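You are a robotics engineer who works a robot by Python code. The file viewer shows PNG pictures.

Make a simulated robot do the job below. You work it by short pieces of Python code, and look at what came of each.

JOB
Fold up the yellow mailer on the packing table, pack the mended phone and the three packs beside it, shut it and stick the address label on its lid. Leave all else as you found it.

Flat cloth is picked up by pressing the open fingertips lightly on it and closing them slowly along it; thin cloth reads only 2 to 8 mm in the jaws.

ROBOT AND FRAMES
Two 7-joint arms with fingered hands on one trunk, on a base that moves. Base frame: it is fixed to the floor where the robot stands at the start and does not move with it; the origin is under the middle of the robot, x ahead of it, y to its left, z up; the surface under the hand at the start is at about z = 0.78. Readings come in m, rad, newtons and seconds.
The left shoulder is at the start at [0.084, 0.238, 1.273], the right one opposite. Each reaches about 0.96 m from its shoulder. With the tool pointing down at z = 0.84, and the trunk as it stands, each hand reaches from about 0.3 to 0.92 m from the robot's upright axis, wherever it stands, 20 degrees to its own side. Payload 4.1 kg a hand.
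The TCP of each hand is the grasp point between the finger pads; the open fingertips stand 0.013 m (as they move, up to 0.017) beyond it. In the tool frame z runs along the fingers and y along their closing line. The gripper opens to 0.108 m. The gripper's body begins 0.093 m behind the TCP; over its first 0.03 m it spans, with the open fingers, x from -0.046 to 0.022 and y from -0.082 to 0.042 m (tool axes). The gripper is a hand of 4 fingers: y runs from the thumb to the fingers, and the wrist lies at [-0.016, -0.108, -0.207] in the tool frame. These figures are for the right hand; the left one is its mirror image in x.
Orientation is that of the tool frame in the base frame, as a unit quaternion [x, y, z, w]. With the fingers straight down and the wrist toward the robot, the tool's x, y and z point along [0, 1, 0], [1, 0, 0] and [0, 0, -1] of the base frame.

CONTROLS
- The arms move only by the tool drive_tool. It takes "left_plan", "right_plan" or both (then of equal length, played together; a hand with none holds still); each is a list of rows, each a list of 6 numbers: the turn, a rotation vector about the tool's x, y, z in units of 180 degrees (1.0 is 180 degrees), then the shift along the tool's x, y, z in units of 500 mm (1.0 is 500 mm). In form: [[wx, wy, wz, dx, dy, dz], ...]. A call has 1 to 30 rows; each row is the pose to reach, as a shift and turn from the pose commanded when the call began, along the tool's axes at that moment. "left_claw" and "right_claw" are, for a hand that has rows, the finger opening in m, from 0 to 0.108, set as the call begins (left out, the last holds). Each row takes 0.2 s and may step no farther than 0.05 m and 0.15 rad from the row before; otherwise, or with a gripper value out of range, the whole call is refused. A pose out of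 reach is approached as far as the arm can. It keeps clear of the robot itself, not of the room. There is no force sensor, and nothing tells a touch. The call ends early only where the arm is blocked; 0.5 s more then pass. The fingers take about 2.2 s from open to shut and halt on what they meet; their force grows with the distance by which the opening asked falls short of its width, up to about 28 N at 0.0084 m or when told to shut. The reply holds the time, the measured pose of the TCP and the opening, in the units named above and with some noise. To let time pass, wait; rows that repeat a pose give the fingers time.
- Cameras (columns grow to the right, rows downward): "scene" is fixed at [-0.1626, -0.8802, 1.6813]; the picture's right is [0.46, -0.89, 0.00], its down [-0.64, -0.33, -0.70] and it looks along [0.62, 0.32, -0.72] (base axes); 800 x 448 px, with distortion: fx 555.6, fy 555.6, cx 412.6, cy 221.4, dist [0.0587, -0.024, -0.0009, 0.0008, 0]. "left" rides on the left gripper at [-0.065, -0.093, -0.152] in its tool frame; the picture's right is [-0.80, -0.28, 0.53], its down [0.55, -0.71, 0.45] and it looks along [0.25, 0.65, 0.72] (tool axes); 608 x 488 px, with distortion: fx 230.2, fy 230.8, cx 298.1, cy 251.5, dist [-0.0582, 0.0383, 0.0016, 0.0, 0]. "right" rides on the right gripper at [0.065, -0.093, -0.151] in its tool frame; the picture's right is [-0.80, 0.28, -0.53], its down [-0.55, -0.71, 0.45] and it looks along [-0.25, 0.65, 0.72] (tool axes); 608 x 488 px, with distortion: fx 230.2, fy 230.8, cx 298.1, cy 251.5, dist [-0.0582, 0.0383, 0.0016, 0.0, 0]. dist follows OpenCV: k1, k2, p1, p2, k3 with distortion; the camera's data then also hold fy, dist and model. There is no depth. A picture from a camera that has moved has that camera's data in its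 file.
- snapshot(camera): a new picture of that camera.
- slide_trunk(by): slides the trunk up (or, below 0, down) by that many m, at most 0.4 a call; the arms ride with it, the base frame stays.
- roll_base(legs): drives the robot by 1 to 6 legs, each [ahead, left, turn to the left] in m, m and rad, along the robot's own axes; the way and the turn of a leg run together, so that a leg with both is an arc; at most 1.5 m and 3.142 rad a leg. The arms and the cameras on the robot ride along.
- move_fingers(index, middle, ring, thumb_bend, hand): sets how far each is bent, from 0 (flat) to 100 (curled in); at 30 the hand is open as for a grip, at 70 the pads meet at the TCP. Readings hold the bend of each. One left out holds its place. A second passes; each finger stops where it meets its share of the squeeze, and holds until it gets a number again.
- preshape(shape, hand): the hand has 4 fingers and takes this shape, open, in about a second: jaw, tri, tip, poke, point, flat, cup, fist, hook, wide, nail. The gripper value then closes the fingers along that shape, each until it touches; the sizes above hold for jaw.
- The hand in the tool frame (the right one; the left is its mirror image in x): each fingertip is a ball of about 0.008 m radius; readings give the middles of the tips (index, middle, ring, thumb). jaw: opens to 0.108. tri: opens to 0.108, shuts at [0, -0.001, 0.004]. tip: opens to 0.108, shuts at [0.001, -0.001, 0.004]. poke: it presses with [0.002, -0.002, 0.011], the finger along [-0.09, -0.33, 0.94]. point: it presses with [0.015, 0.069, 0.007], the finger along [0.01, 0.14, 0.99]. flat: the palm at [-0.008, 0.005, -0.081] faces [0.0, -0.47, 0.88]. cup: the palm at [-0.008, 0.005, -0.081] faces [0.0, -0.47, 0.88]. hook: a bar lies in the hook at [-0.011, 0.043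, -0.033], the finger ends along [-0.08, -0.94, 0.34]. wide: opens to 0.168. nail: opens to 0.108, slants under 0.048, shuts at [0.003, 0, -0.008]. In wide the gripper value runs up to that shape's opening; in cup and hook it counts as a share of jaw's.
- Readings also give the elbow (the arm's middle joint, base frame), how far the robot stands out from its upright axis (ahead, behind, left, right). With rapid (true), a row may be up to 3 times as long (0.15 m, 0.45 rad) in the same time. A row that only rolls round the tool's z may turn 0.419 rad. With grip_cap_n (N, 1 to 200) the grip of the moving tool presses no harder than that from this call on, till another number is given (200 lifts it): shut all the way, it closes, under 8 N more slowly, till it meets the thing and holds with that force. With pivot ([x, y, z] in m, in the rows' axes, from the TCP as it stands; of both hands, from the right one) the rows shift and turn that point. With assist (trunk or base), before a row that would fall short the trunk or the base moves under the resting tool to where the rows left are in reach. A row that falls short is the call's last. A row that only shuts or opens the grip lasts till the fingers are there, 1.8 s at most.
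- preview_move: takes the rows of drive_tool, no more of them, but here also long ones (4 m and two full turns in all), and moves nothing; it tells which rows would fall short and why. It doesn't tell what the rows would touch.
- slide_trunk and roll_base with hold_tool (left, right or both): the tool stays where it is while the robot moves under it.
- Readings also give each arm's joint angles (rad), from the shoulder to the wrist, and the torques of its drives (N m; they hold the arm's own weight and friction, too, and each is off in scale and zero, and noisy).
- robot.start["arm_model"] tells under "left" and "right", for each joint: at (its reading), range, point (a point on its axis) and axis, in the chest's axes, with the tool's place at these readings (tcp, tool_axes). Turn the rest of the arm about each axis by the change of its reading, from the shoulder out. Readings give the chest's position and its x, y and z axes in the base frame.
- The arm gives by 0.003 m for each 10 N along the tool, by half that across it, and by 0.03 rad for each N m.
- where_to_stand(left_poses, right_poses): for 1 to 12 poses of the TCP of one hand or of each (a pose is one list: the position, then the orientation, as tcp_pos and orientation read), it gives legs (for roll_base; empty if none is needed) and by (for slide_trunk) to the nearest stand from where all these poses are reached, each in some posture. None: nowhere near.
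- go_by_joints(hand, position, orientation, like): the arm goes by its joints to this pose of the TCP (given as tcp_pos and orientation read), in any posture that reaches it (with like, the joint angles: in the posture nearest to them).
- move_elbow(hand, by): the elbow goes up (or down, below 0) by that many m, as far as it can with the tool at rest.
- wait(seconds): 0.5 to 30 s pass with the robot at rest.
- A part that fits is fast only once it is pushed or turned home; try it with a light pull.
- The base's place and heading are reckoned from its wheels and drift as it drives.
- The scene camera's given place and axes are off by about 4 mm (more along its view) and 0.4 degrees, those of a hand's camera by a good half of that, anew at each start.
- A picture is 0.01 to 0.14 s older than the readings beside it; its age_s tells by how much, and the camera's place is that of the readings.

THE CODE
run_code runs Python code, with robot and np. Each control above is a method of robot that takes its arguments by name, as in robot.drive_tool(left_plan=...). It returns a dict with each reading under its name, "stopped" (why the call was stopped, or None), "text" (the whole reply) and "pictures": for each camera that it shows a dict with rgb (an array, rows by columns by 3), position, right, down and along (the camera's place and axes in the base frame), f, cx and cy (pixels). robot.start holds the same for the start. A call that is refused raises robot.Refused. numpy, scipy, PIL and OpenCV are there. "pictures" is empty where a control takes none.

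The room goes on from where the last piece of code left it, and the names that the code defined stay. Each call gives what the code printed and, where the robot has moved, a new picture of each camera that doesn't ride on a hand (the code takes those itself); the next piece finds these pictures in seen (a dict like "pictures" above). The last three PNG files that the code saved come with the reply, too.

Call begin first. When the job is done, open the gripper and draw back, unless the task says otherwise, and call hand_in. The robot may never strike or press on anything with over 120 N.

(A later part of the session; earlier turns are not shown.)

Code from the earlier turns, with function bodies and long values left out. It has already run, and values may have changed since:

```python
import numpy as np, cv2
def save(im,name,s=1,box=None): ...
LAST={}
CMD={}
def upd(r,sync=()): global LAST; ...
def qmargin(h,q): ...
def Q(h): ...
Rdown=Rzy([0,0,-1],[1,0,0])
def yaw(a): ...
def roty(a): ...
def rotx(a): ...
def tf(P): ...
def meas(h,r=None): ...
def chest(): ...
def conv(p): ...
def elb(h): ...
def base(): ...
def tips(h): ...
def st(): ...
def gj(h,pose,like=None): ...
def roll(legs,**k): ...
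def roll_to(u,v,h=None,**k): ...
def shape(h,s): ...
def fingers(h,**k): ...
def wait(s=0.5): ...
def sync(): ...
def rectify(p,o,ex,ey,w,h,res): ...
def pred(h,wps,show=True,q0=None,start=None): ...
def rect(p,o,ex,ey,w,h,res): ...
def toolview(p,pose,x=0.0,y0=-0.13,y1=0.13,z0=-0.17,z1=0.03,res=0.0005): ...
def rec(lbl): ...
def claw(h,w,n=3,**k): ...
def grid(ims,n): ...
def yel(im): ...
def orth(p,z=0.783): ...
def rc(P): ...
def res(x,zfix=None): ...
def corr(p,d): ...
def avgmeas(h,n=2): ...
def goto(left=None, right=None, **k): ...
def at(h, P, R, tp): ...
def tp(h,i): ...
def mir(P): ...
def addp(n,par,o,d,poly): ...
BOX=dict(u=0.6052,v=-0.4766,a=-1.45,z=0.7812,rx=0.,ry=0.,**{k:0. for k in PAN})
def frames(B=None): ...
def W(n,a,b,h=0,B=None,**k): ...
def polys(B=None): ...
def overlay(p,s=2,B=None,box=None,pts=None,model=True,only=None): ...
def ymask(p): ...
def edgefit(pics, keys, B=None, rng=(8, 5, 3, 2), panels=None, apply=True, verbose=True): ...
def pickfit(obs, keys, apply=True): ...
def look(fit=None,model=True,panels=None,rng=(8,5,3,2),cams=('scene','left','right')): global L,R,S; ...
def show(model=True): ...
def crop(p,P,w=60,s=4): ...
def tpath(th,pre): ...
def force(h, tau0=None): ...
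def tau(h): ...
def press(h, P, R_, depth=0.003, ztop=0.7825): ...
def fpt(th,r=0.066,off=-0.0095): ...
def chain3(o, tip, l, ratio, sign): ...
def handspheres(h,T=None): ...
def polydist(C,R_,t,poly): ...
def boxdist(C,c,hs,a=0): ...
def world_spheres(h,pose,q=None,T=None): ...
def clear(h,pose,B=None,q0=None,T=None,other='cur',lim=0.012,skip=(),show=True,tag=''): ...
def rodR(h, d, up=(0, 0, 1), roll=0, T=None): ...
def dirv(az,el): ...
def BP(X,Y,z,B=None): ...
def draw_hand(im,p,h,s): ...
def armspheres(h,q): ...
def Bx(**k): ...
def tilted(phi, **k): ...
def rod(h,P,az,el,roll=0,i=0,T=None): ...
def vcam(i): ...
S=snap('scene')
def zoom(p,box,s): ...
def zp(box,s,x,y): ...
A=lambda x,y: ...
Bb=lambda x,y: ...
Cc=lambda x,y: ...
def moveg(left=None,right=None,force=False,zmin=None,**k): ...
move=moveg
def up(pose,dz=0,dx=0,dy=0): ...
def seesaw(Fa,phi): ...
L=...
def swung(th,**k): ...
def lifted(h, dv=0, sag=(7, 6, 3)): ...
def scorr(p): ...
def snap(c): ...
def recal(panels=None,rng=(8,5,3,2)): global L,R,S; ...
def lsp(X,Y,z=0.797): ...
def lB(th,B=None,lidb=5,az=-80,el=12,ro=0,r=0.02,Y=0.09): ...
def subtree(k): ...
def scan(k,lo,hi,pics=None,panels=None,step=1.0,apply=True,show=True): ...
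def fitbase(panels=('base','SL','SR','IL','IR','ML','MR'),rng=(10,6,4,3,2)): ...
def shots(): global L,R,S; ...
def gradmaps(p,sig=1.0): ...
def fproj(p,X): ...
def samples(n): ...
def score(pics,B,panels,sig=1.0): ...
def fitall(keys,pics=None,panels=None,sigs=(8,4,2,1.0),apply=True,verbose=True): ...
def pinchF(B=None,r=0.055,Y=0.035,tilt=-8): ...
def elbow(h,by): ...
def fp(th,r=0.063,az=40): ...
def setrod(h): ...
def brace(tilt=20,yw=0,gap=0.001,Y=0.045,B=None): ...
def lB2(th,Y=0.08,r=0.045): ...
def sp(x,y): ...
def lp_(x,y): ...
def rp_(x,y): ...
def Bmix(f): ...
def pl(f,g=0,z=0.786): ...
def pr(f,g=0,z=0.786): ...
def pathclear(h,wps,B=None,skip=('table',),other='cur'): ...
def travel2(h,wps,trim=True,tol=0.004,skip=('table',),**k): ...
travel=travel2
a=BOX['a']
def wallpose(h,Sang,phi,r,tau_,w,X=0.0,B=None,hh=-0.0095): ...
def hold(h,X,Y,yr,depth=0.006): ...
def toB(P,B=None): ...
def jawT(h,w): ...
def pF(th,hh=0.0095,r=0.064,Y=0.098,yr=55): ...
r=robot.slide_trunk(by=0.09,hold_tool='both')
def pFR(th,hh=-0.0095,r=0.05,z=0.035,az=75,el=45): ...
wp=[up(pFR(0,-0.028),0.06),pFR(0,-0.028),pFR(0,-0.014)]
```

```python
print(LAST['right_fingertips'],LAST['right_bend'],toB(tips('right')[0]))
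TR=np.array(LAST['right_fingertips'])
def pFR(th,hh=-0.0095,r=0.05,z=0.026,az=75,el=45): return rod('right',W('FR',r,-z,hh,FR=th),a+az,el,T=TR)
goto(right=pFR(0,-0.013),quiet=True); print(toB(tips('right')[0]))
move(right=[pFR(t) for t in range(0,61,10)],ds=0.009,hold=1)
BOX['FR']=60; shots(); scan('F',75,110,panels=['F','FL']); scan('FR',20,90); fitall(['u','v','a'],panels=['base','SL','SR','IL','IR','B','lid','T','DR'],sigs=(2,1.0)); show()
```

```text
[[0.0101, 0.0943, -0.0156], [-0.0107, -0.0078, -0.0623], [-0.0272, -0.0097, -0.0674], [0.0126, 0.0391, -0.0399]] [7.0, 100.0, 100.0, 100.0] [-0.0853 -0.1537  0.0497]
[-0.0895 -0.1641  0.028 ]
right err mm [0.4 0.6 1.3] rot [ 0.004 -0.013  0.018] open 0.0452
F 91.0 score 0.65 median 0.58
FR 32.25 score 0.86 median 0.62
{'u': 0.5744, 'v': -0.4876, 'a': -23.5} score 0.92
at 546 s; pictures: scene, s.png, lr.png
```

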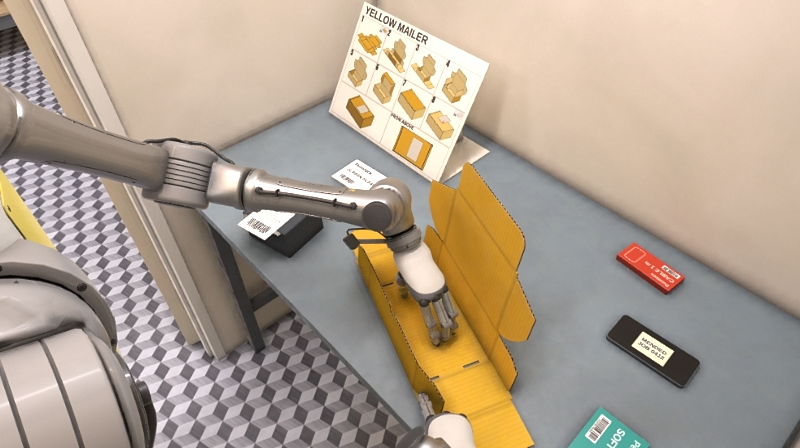

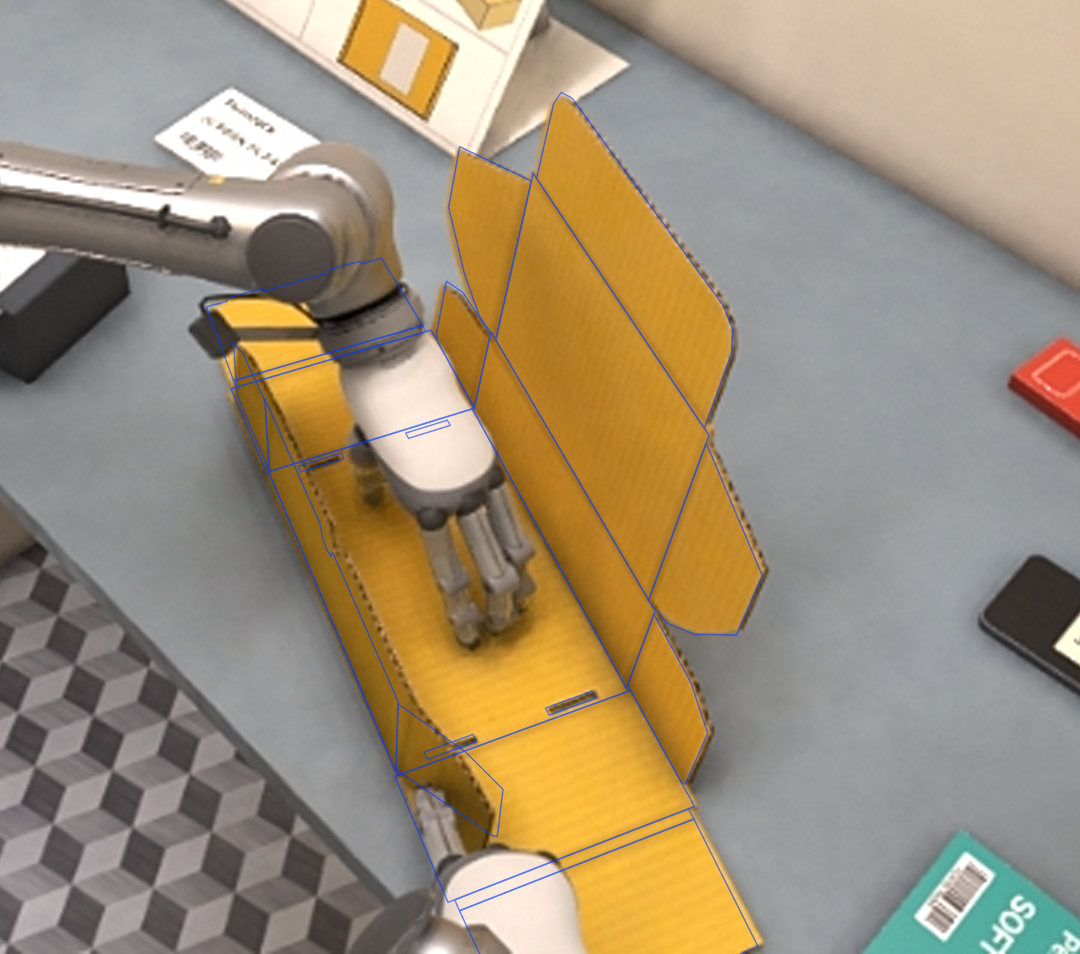

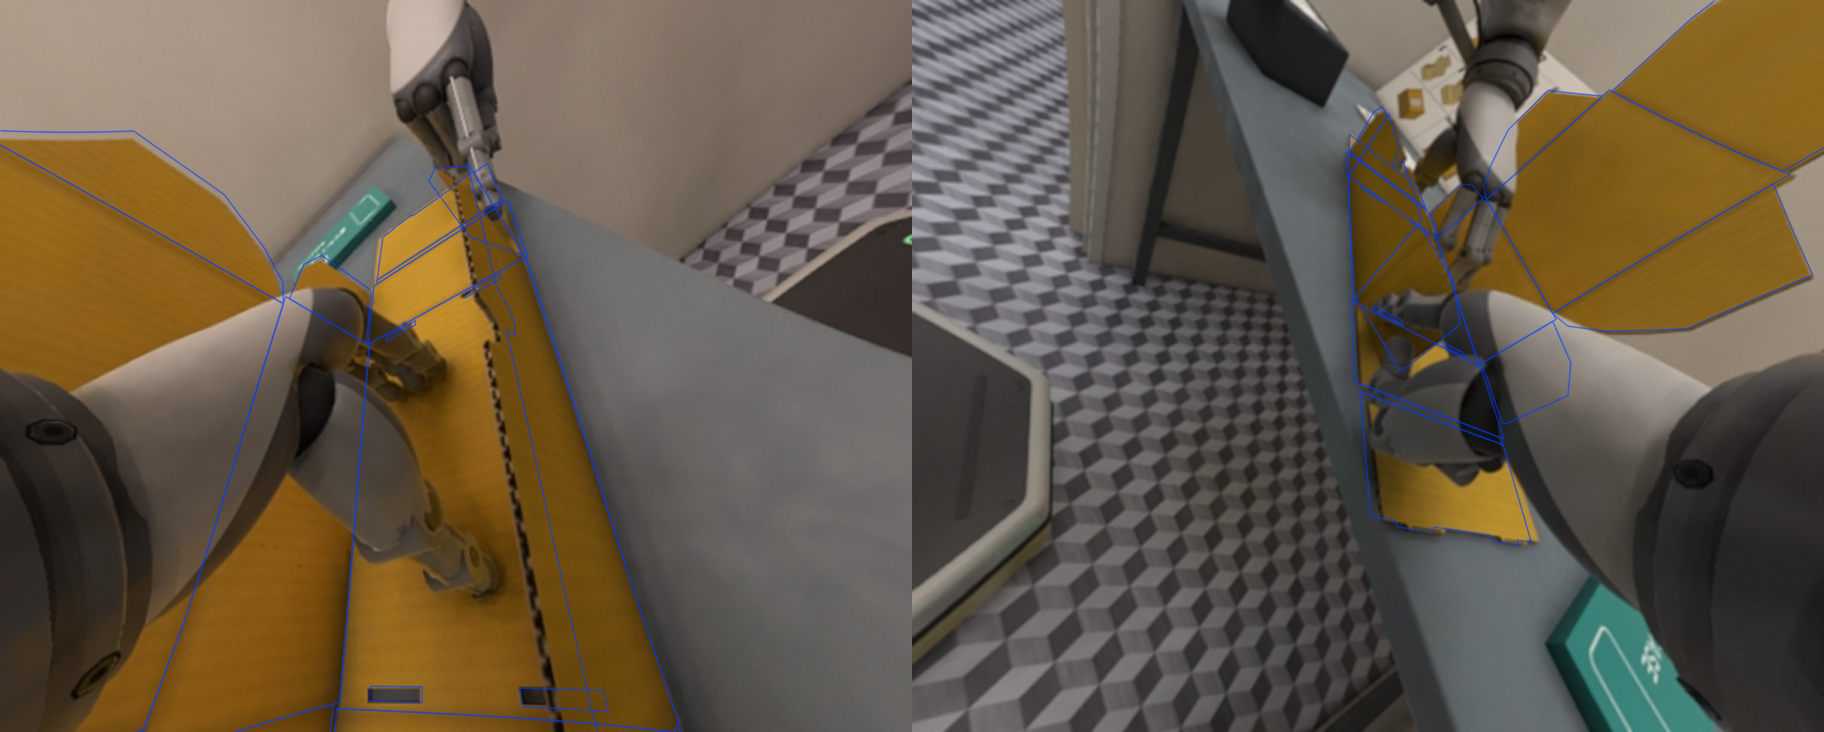

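```python
scan('F',75,115,panels=['F','FL']); scan('FR',0,60); print(toB(tips('right')[0]), LAST['right_bend'])
save(np.hstack([zoom(L,(260,80,400,240),5),zoom(S,(390,340,530,448),5)[:800] if False else cv2.resize(zoom(S,(390,340,530,448),5),(1037,800))]),'z')
move(right=[pFR(-25,-0.02)],ds=0.012,hold=3)
shots(); fitall(['u','v','a'],panels=['base','SL','SR','IL','IR','B','lid','T','DR'],sigs=(4,2,1.0)); scan('F',75,115,panels=['F','FL']); scan('FR',-10,60); show()
```

```text
F 97.5 score 1.28 median 0.62
FR 20.75 score 1.49 median 0.93
[-0.0684 -0.1469  0.0291] [8.0, 100.0, 100.0, 100.0]
right err mm [ 1.3  1.  -2.2] rot [-0.004 -0.004 -0.001] open 0.0459
{'u': 0.5755, 'v': -0.488, 'a': -22.7} score 1.08
F 96.0 score 1.39 median 0.70
FR -3.75 score 1.63 median 0.33
at 550 s; pictures: scene, z.png, s.png, lr.png
```

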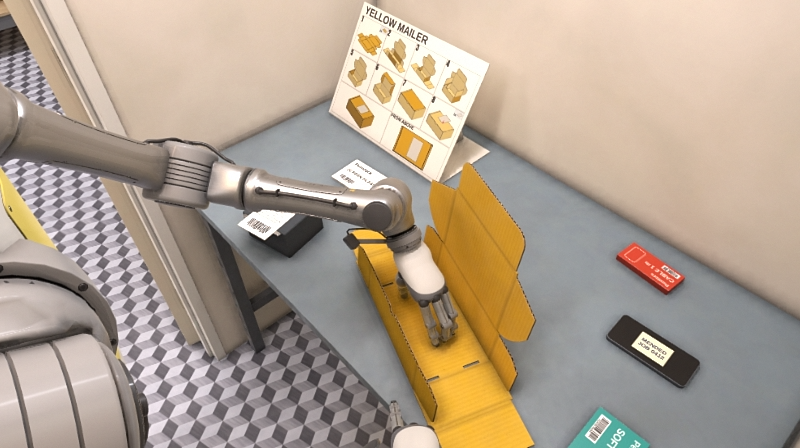

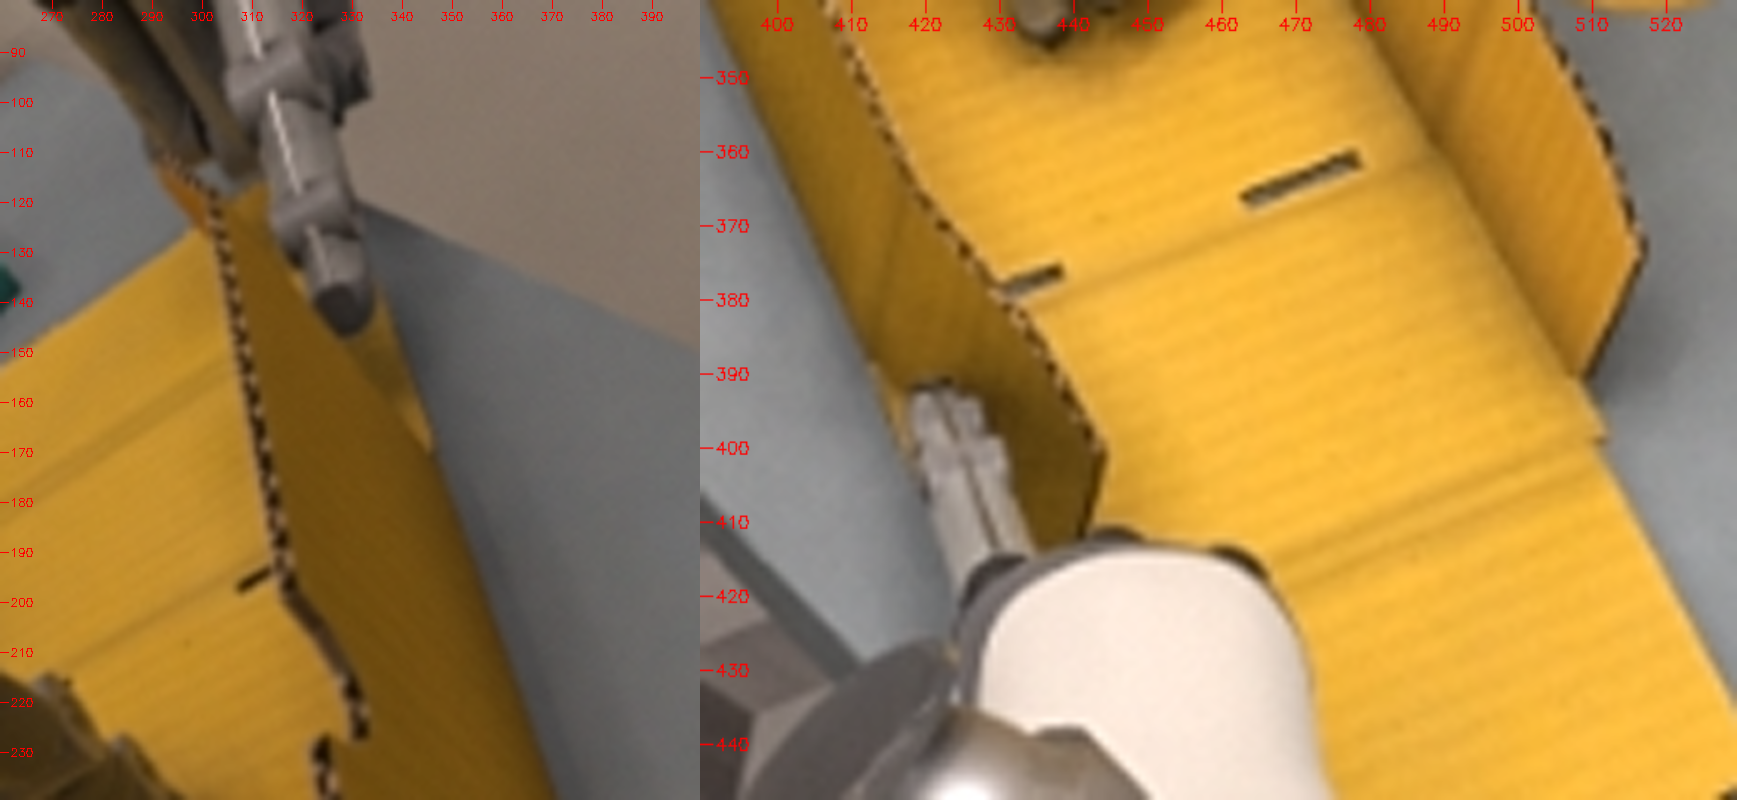

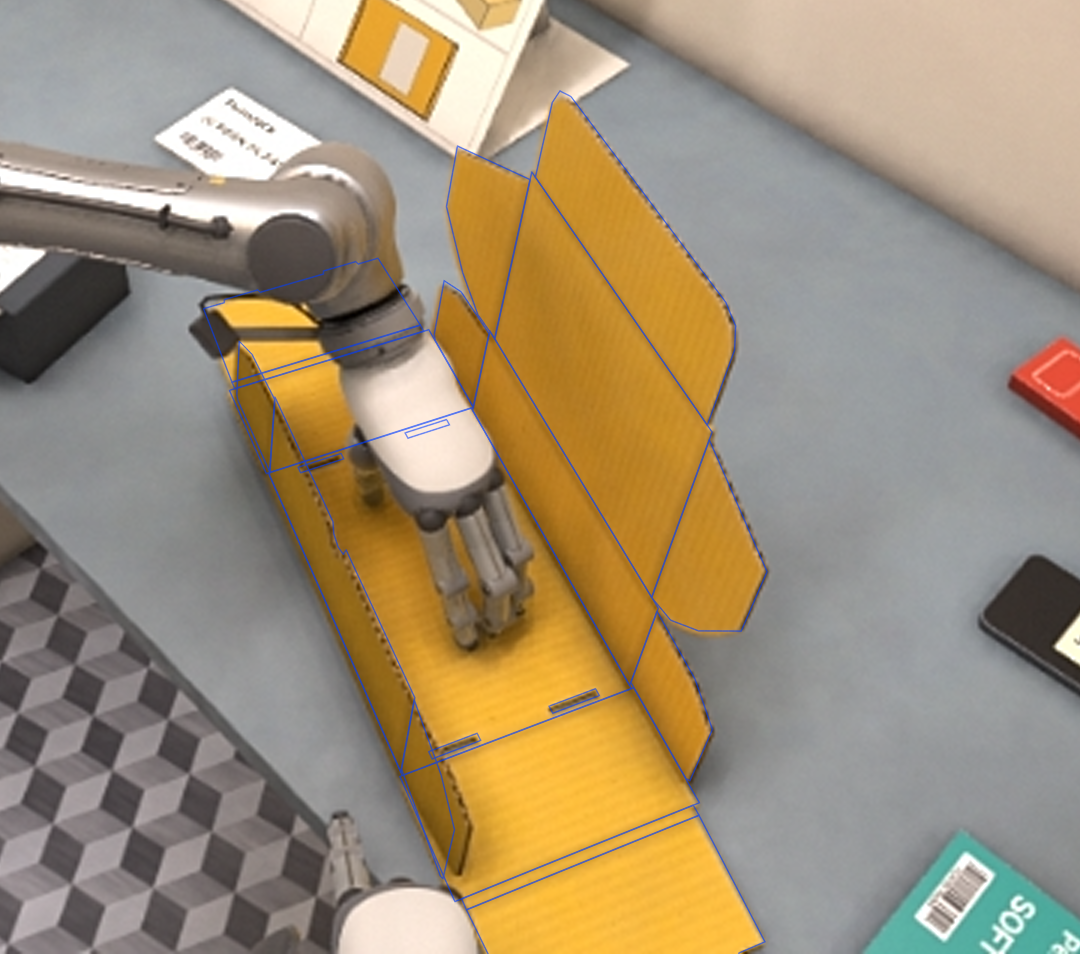

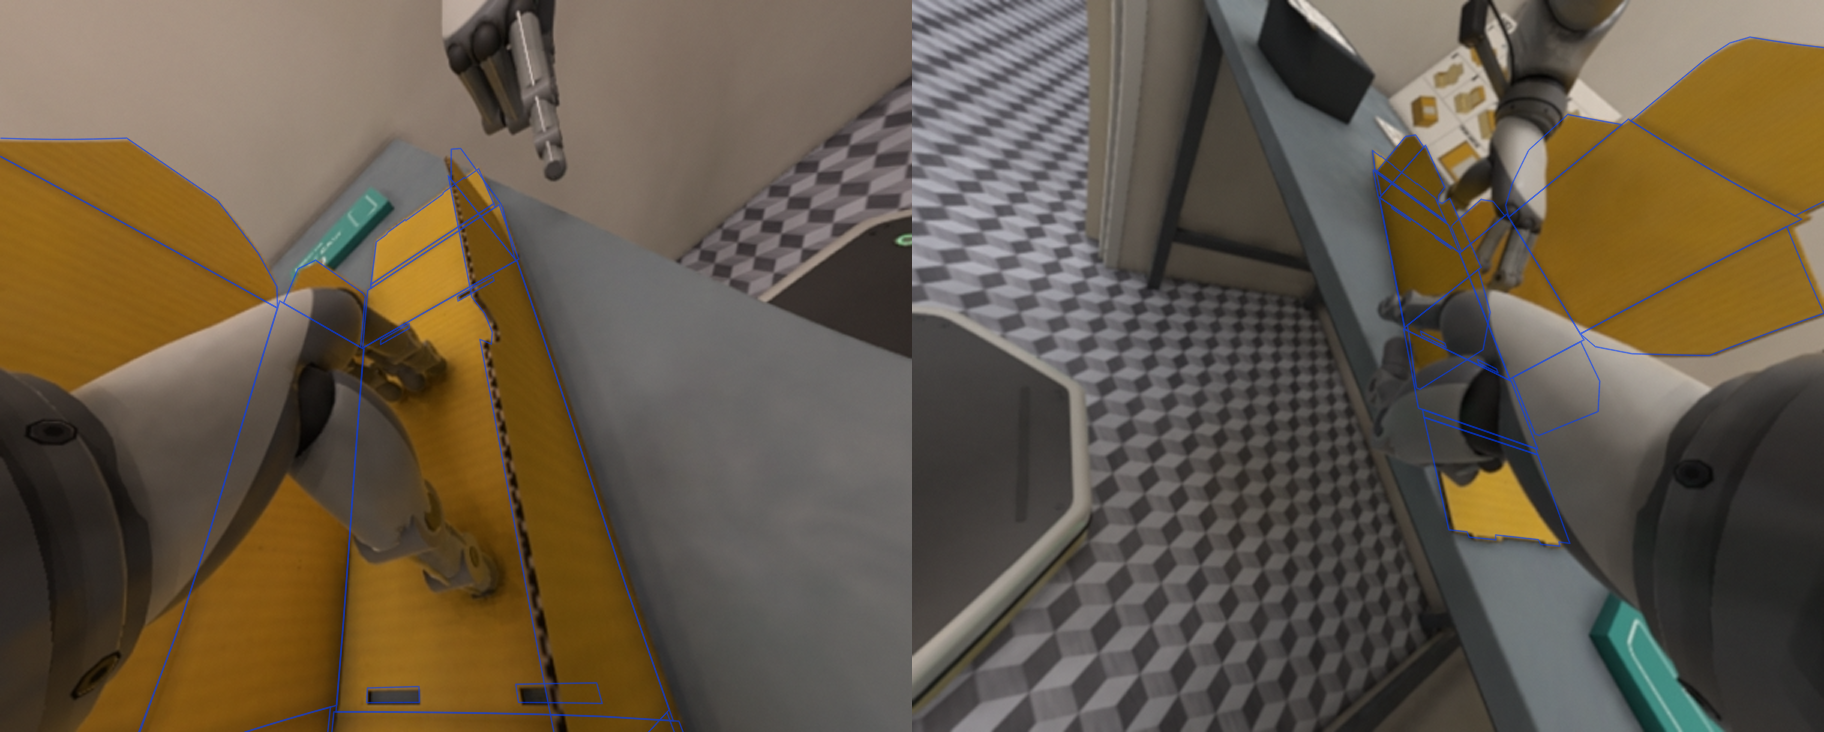

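```python
move(left=up(CMD['left'],0.022),quiet=True); wait(0.5)
shots(); BOX['FR']=4; fitall(['u','v','a','F','FR','B'],sigs=(2,1.0)); a=BOX['a']
TL=np.array(LAST['left_fingertips']); print(TL)
def Lprop(roll,dz=0,Xi=-0.0625,Yi=-0.045,yr=-88,tilt=-0.3):
    R_=yaw(a)*roty(roll)*yaw(yr)*roty(tilt)*Rdown
    return at('left',BP(Xi,Yi,0.791+dz),R_,TL[0])
for ro,Fa in ((8,96),(4,96),(0,90),(-3,87),(-6,86)):
    ps=Lprop(ro); clear('left',ps,Bx(F=Fa),lim=0.012,skip=('table',),tag='roll %d'%ro); print(np.round(toB(ps[0]+ps[1].apply(TL)),4).tolist())
show()
```

```text
{'u': 0.5749, 'v': -0.4891, 'a': -22.7, 'F': 97.0, 'FR': -2.9, 'B': 82.9} score 1.22
[[-0.0075  0.0601  0.0037]
 [ 0.0103  0.0606  0.0032]
 [ 0.0267  0.0618  0.0006]
 [ 0.006  -0.06    0.0016]]
roll 8 left ik 0.000 marg 0.64 elb [ 0.37 -0.14  1.08] | base-middleD -1, F-indexP -1
[[-0.0625, -0.045, 0.0098], [-0.0448, -0.0449, 0.0078], [-0.0282, -0.0455, 0.0081], [-0.0531, 0.0755, 0.01]]
roll 4 left ik 0.000 marg 0.67 elb [ 0.36 -0.13  1.08] | F-indexP -5, base-middleD 0
[[-0.0625, -0.045, 0.0098], [-0.0447, -0.0449, 0.0091], [-0.0281, -0.0455, 0.0105], [-0.0531, 0.0755, 0.0106]]
roll 0 left ik 0.000 marg 0.69 elb [ 0.35 -0.11  1.07] | F-indexP -2, base-indexD 1
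[[-0.0625, -0.045, 0.0098], [-0.0447, -0.0449, 0.0103], [-0.0283, -0.0455, 0.0129], [-0.0532, 0.0755, 0.0113]]
roll -3 left ik 0.000 marg 0.71 elb [ 0.34 -0.11  1.06] | F-indexP -1, base-indexD 1
[[-0.0625, -0.045, 0.0098], [-0.0447, -0.0449, 0.0112], [-0.0285, -0.0455, 0.0147], [-0.0533, 0.0755, 0.0118]]
roll -6 left ik 0.000 marg 0.72 elb [ 0.33 -0.1   1.06] | F-indexP -3, base-indexD 1
[[-0.0625, -0.045, 0.0098], [-0.0448, -0.0449, 0.0122], [-0.0288, -0.0455, 0.0165], [-0.0534, 0.0755, 0.0122]]
at 553 s; pictures: scene, s.png, lr.png
```

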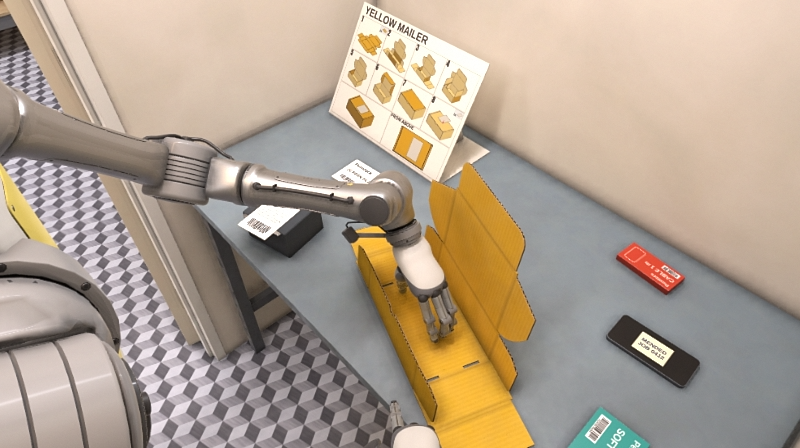

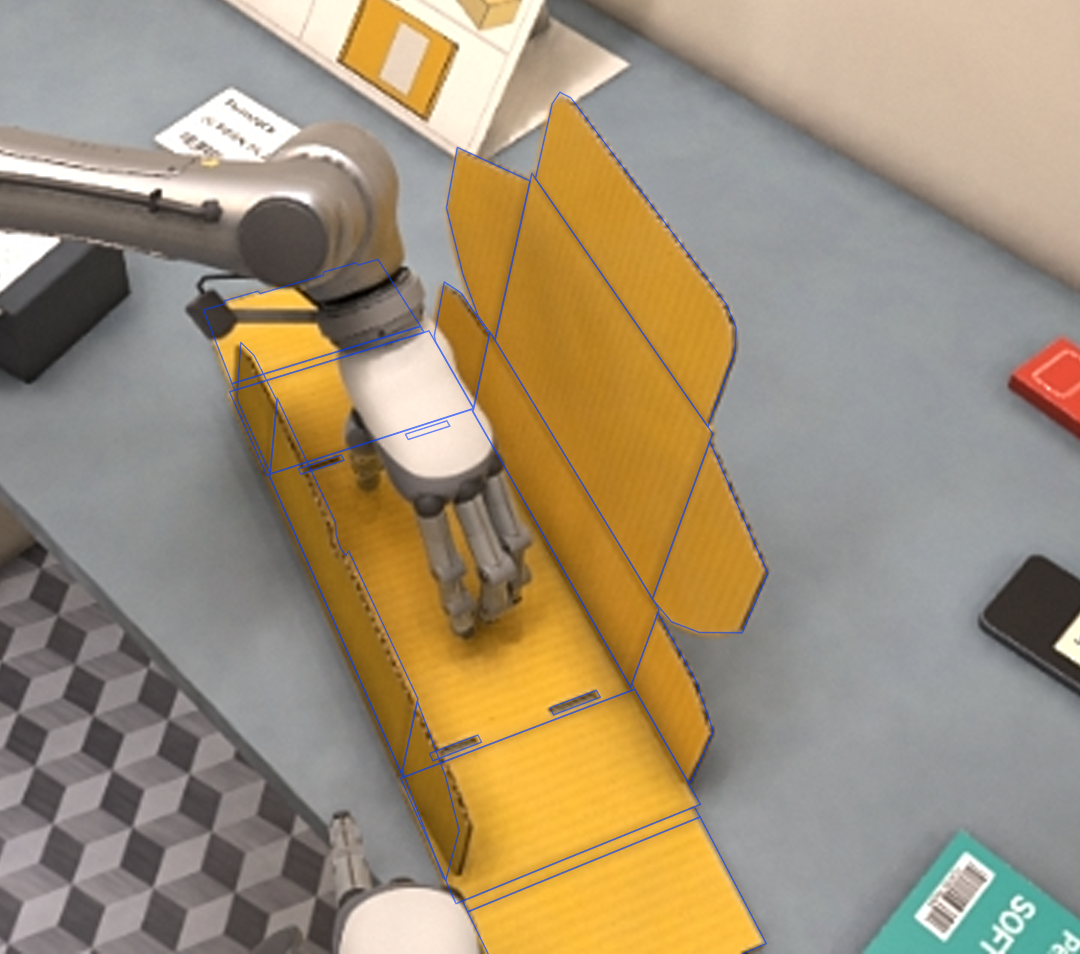

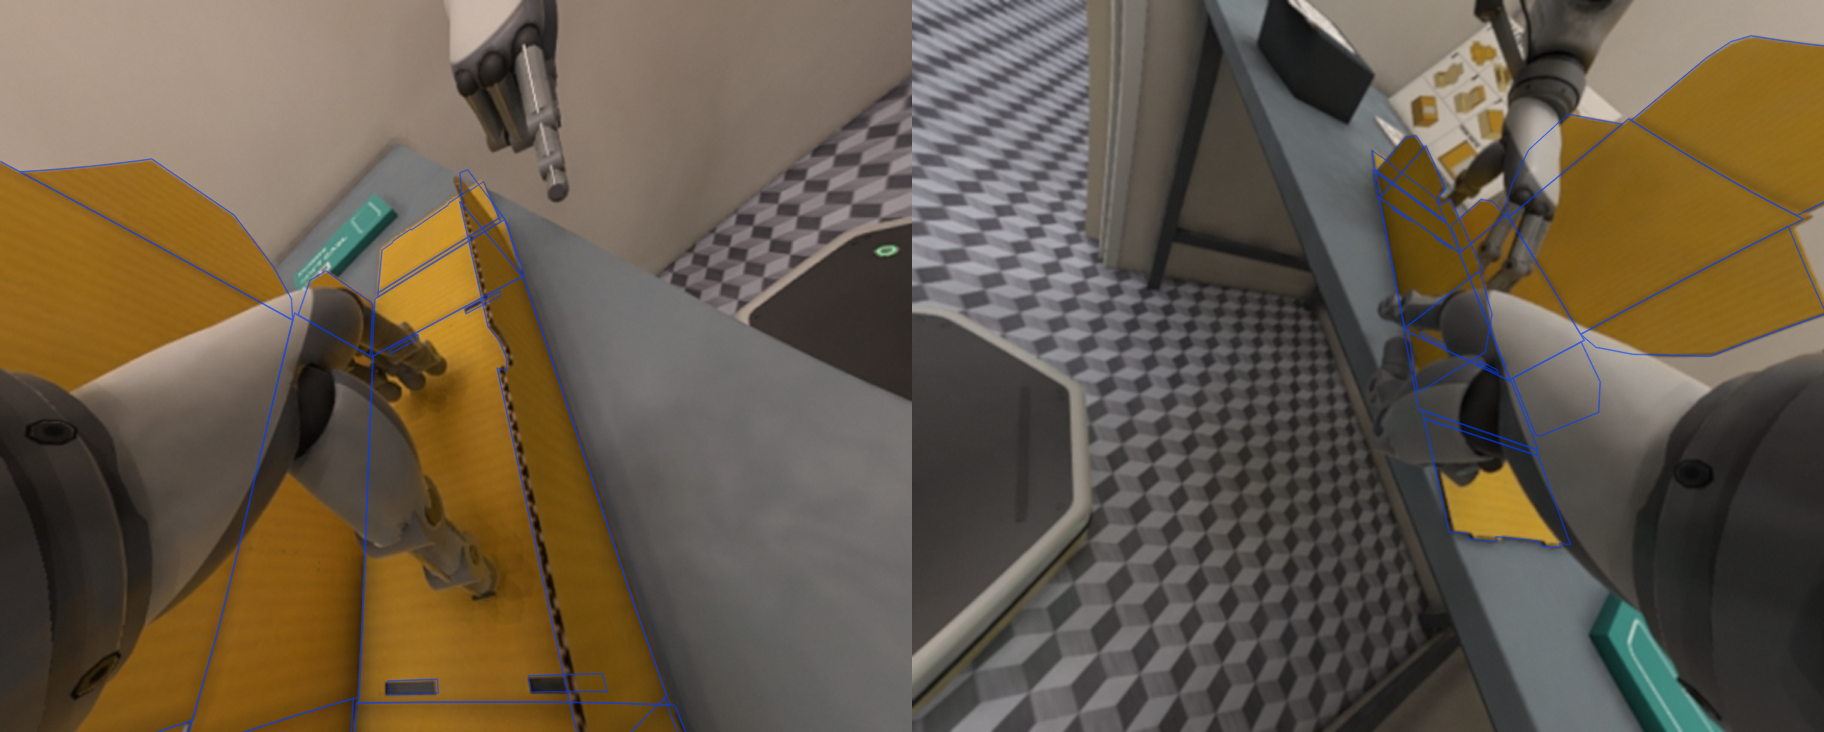

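```python
travel('left',[Lprop(7,0.014,Xi=-0.045),Lprop(7,0.012,Xi=-0.060)],tol=-0.002)
t0=tau('left')
move(left=[Lprop(7,-0.003,Xi=-0.060),Lprop(2,-0.006,Xi=-0.060),Lprop(-4,-0.008,Xi=-0.060)],ds=0.004,dr=0.03,hold=2,zmin=0.778)
print(force('left',t0),np.round(toB(tips('left')),4))
shots(); fitall(['u','v','a'],panels=['base','SL','SR','IL','IR','B','lid','T','DR'],sigs=(2,1.0)); scan('F',75,115,panels=['F','FL']); show()
```

```text
left err mm [-0.9  0.2  6.3] rot [-0.019  0.001 -0.015] open 0.101
[-3.5468  3.7242 17.865 ] [[-0.063  -0.0471  0.0092]
 [-0.0442 -0.0474  0.0105]
 [-0.0279 -0.0461  0.0149]
 [-0.0493  0.074   0.0095]]
{'u': 0.575, 'v': -0.4898, 'a': -22.6} score 0.96
F 84.25 score 1.67 median 0.79
at 560 s; pictures: scene, s.png, lr.png
```

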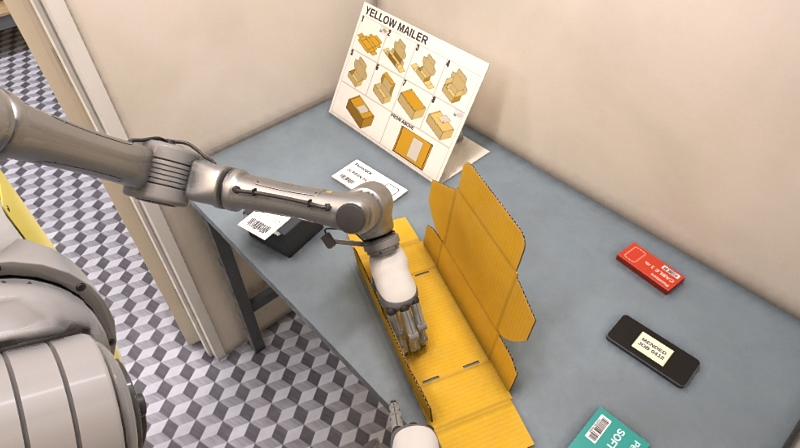

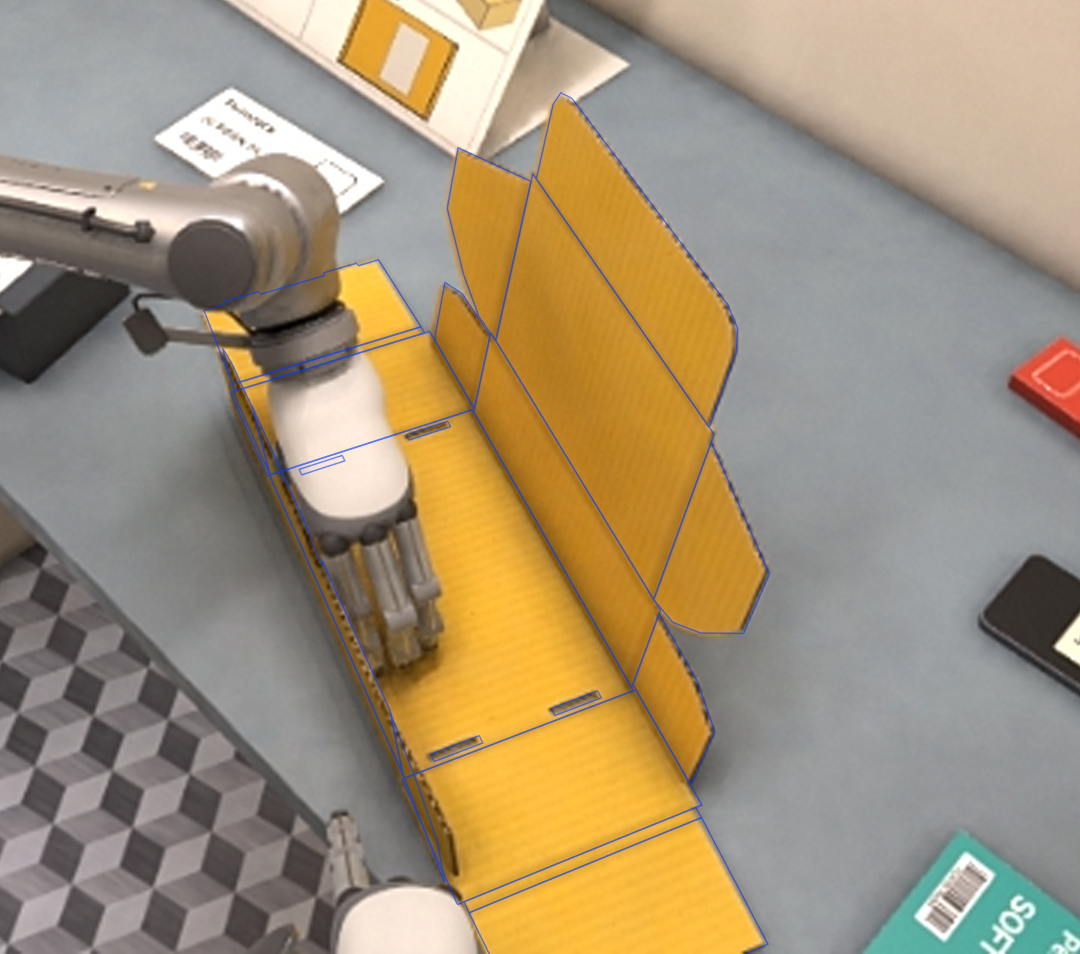

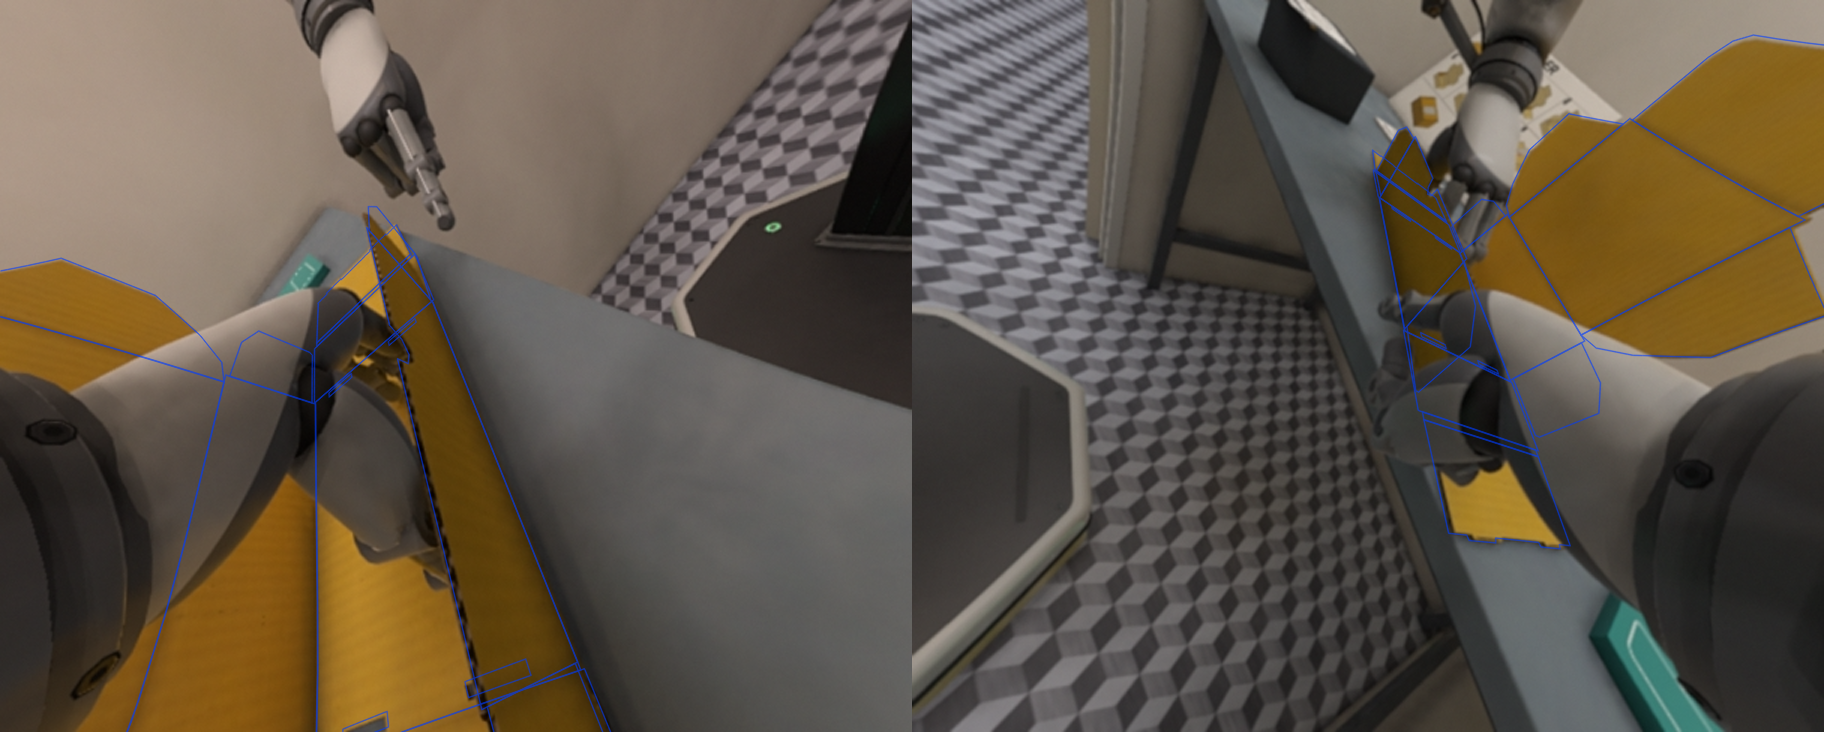

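```python
a=BOX['a']; BOX['FR']=3
def pFR(th,hh=-0.0095,r=0.054,z=0.032,az=72,el=45): return rod('right',W('FR',r,-z,hh,FR=th),a+az,el,T=TR)
for th in (0,60,100,130): clear('right',pFR(th),Bx(FR=th),lim=0.012)
clear('left',meas('left'),Bx(FR=130),lim=0.02)
goto(right=pFR(0,-0.014),quiet=True); print(toB(tips('right')[0])); t0=tau('right')
move(right=[pFR(t) for t in range(0,51,10)],ds=0.007,hold=1); print(force('right',t0))
BOX['FR']=45; shots(); fitall(['u','v','a'],panels=['base','SL','SR','IL','IR','B','lid','T','DR'],sigs=(2,1.0)); scan('F',75,110,panels=['F','FL']); scan('FR',10,90); show()
```

```text
right ik 0.000 marg 0.45 elb [-0.03 -0.75  1.  ] | FR-indexM 7
 right ik 0.000 marg 0.54 elb [ 0.02 -0.75  0.99] | FR-indexD 1
 right ik 0.000 marg 0.57 elb [ 0.04 -0.74  0.98] | FR-indexD -5
 right ik 0.000 marg 0.56 elb [ 0.05 -0.72  0.98] | FR-indexD -8, other:ringM-indexD 25
 left ik 0.000 marg 0.70 elb [ 0.34 -0.11  1.06] | base-indexD 0, F-indexP 1, table-indexD 2, FR-ringM 15
[-0.101  -0.1637  0.0333]
right err mm [-1.5  1.2  2.1] rot [0.004 0.002 0.003] open 0.0431
[-1.7276  0.3124 -0.3632]
{'u': 0.5751, 'v': -0.4898, 'a': -22.6} score 1.02
F 85.25 score 1.56 median 0.79
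FR 41.25 score 1.44 median 0.75
at 569 s; pictures: scene, s.png, lr.png
```

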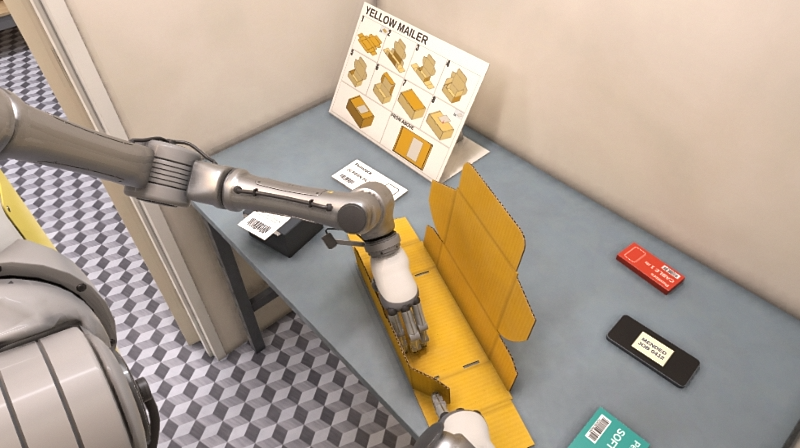

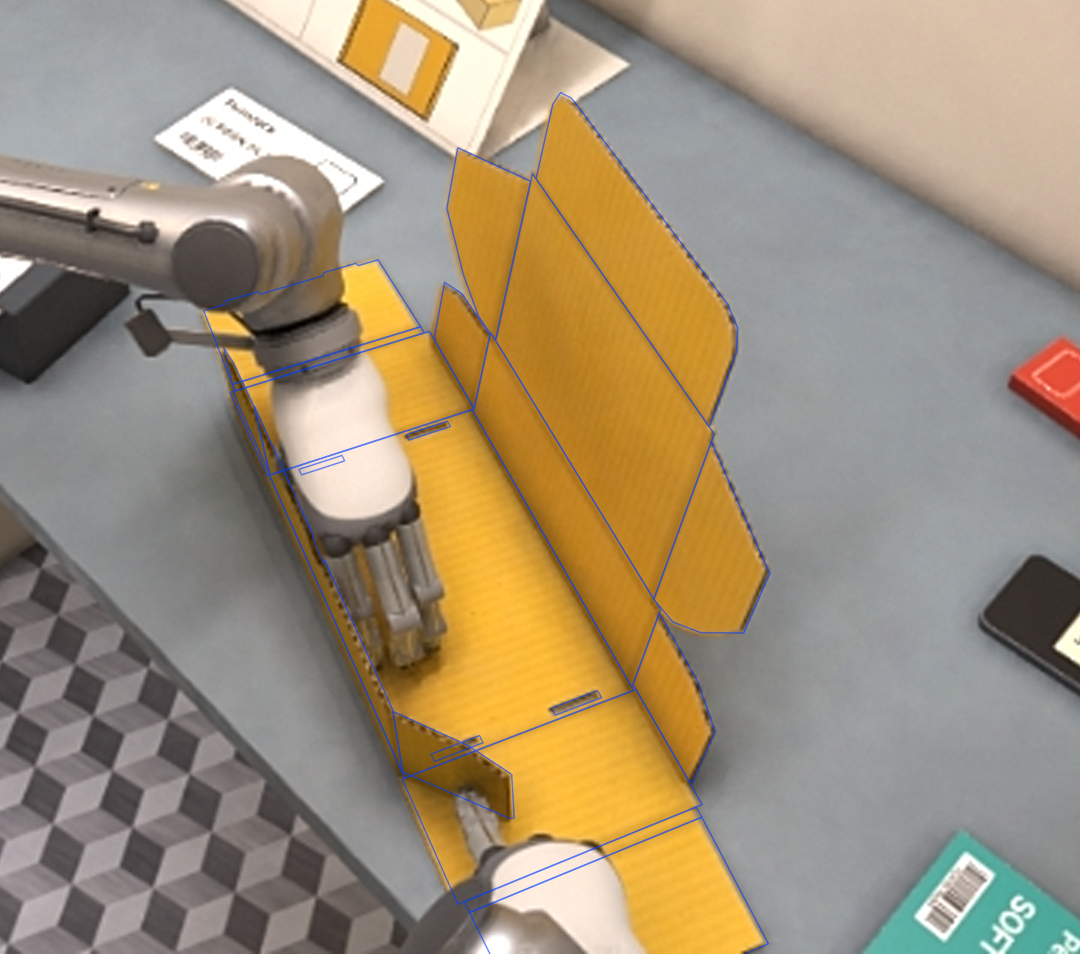

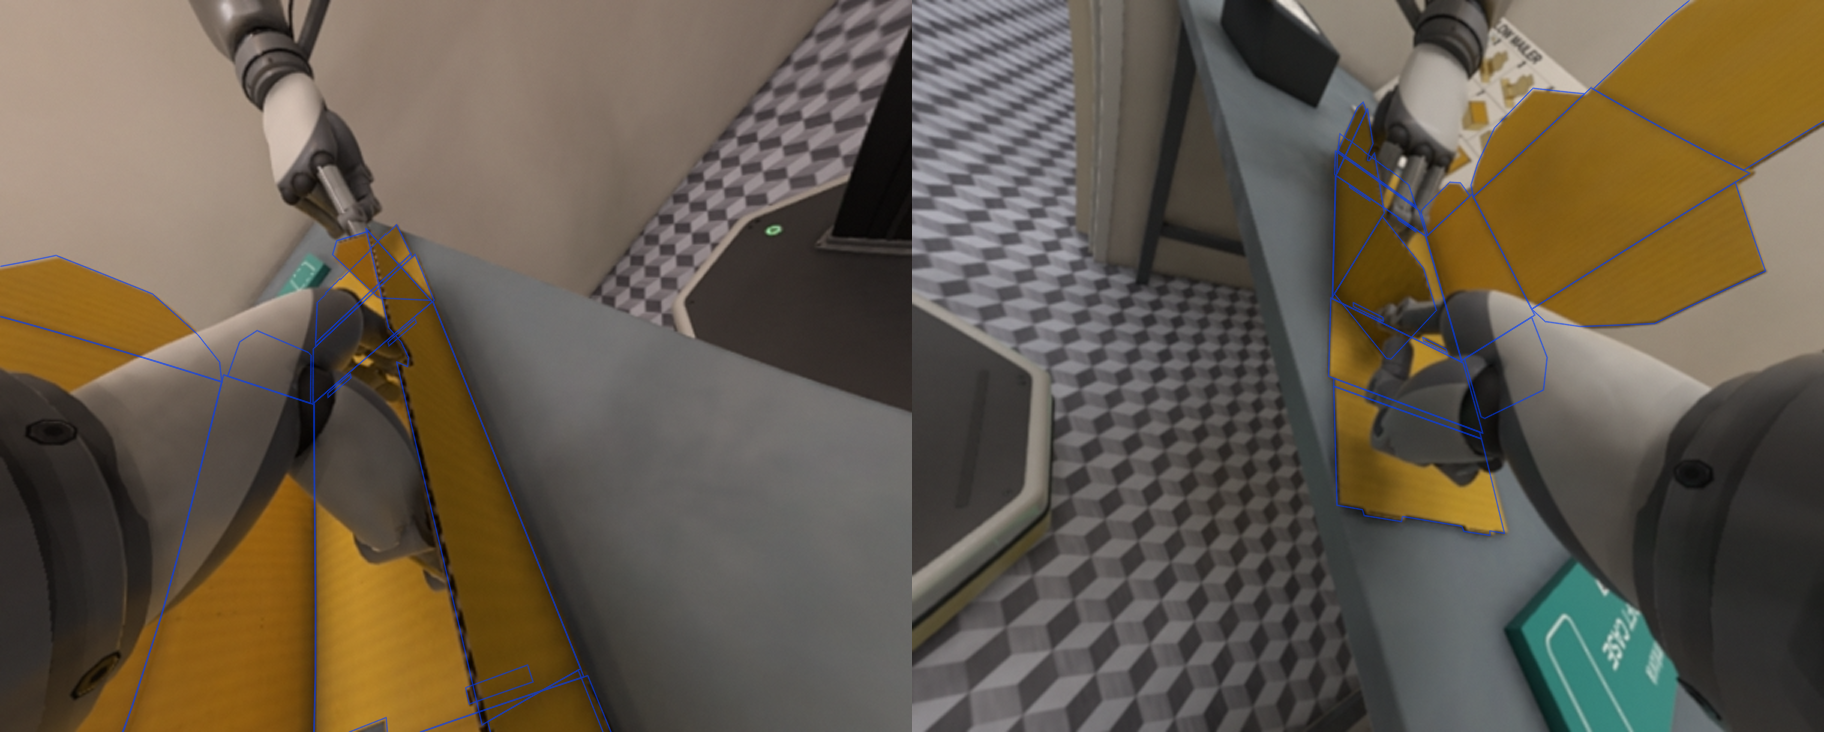

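```python
print(LAST['right_fingertips'],LAST['right_bend'],toB(tips('right')[0]),toB(W('FR',0.054,-0.032,-0.0095)))
TR=np.array(LAST['right_fingertips'])
move(right=[pFR(t,r=0.052) for t in range(50,101,10)],ds=0.008,hold=1)
print(LAST['right_fingertips'][0]); TR=np.array(LAST['right_fingertips'])
BOX['FR']=98; shots(); scan('FR',70,140)
move(right=[pFR(t,r=0.052) for t in (108,116,122)],ds=0.008,hold=2)
BOX['FR']=120; shots(); fitall(['u','v','a'],panels=['base','SL','SR','IL','IR','B','lid','T','DR'],sigs=(2,1.0)); scan('F',70,110,panels=['F','FL']); scan('FR',90,150); save(overlay(S,3,box=(280,130,640,448)),'z')
move(right=[pFR(t,r=0.052) for t in (105,90,75,60)],ds=0.012,hold=4)
shots(); scan('F',70,110,panels=['F','FL']); scan('FR',50,120); show()
```

```text
[[0.0173, 0.0895, -0.012], [-0.0107, -0.0078, -0.0623], [-0.0272, -0.0097, -0.0674], [0.0126, 0.0391, -0.0399]] [10.0, 100.0, 100.0, 100.0] [-0.053  -0.1592  0.0336] [-0.0488 -0.1627  0.0342]
right err mm [-0.9  2.5  2.6] rot [ 0.001 -0.    -0.001] open 0.0448
[0.0142, 0.0928, -0.0153]
FR 102.75 score 1.39 median 0.89
right err mm [0.4 0.1 3.1] rot [-0.002 -0.    -0.003] open 0.045
{'u': 0.5755, 'v': -0.49, 'a': -22.3} score 0.88
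F 85.25 score 1.65 median 0.88
FR 124.25 score 1.13 median 0.79
right err mm [-0.7  2.4  2.4] rot [-0.003 -0.002 -0.003] open 0.0454
F 85.25 score 1.56 median 0.79
FR 90.75 score 1.07 median 0.76
at 581 s; pictures: scene, z.png, s.png, lr.png
```

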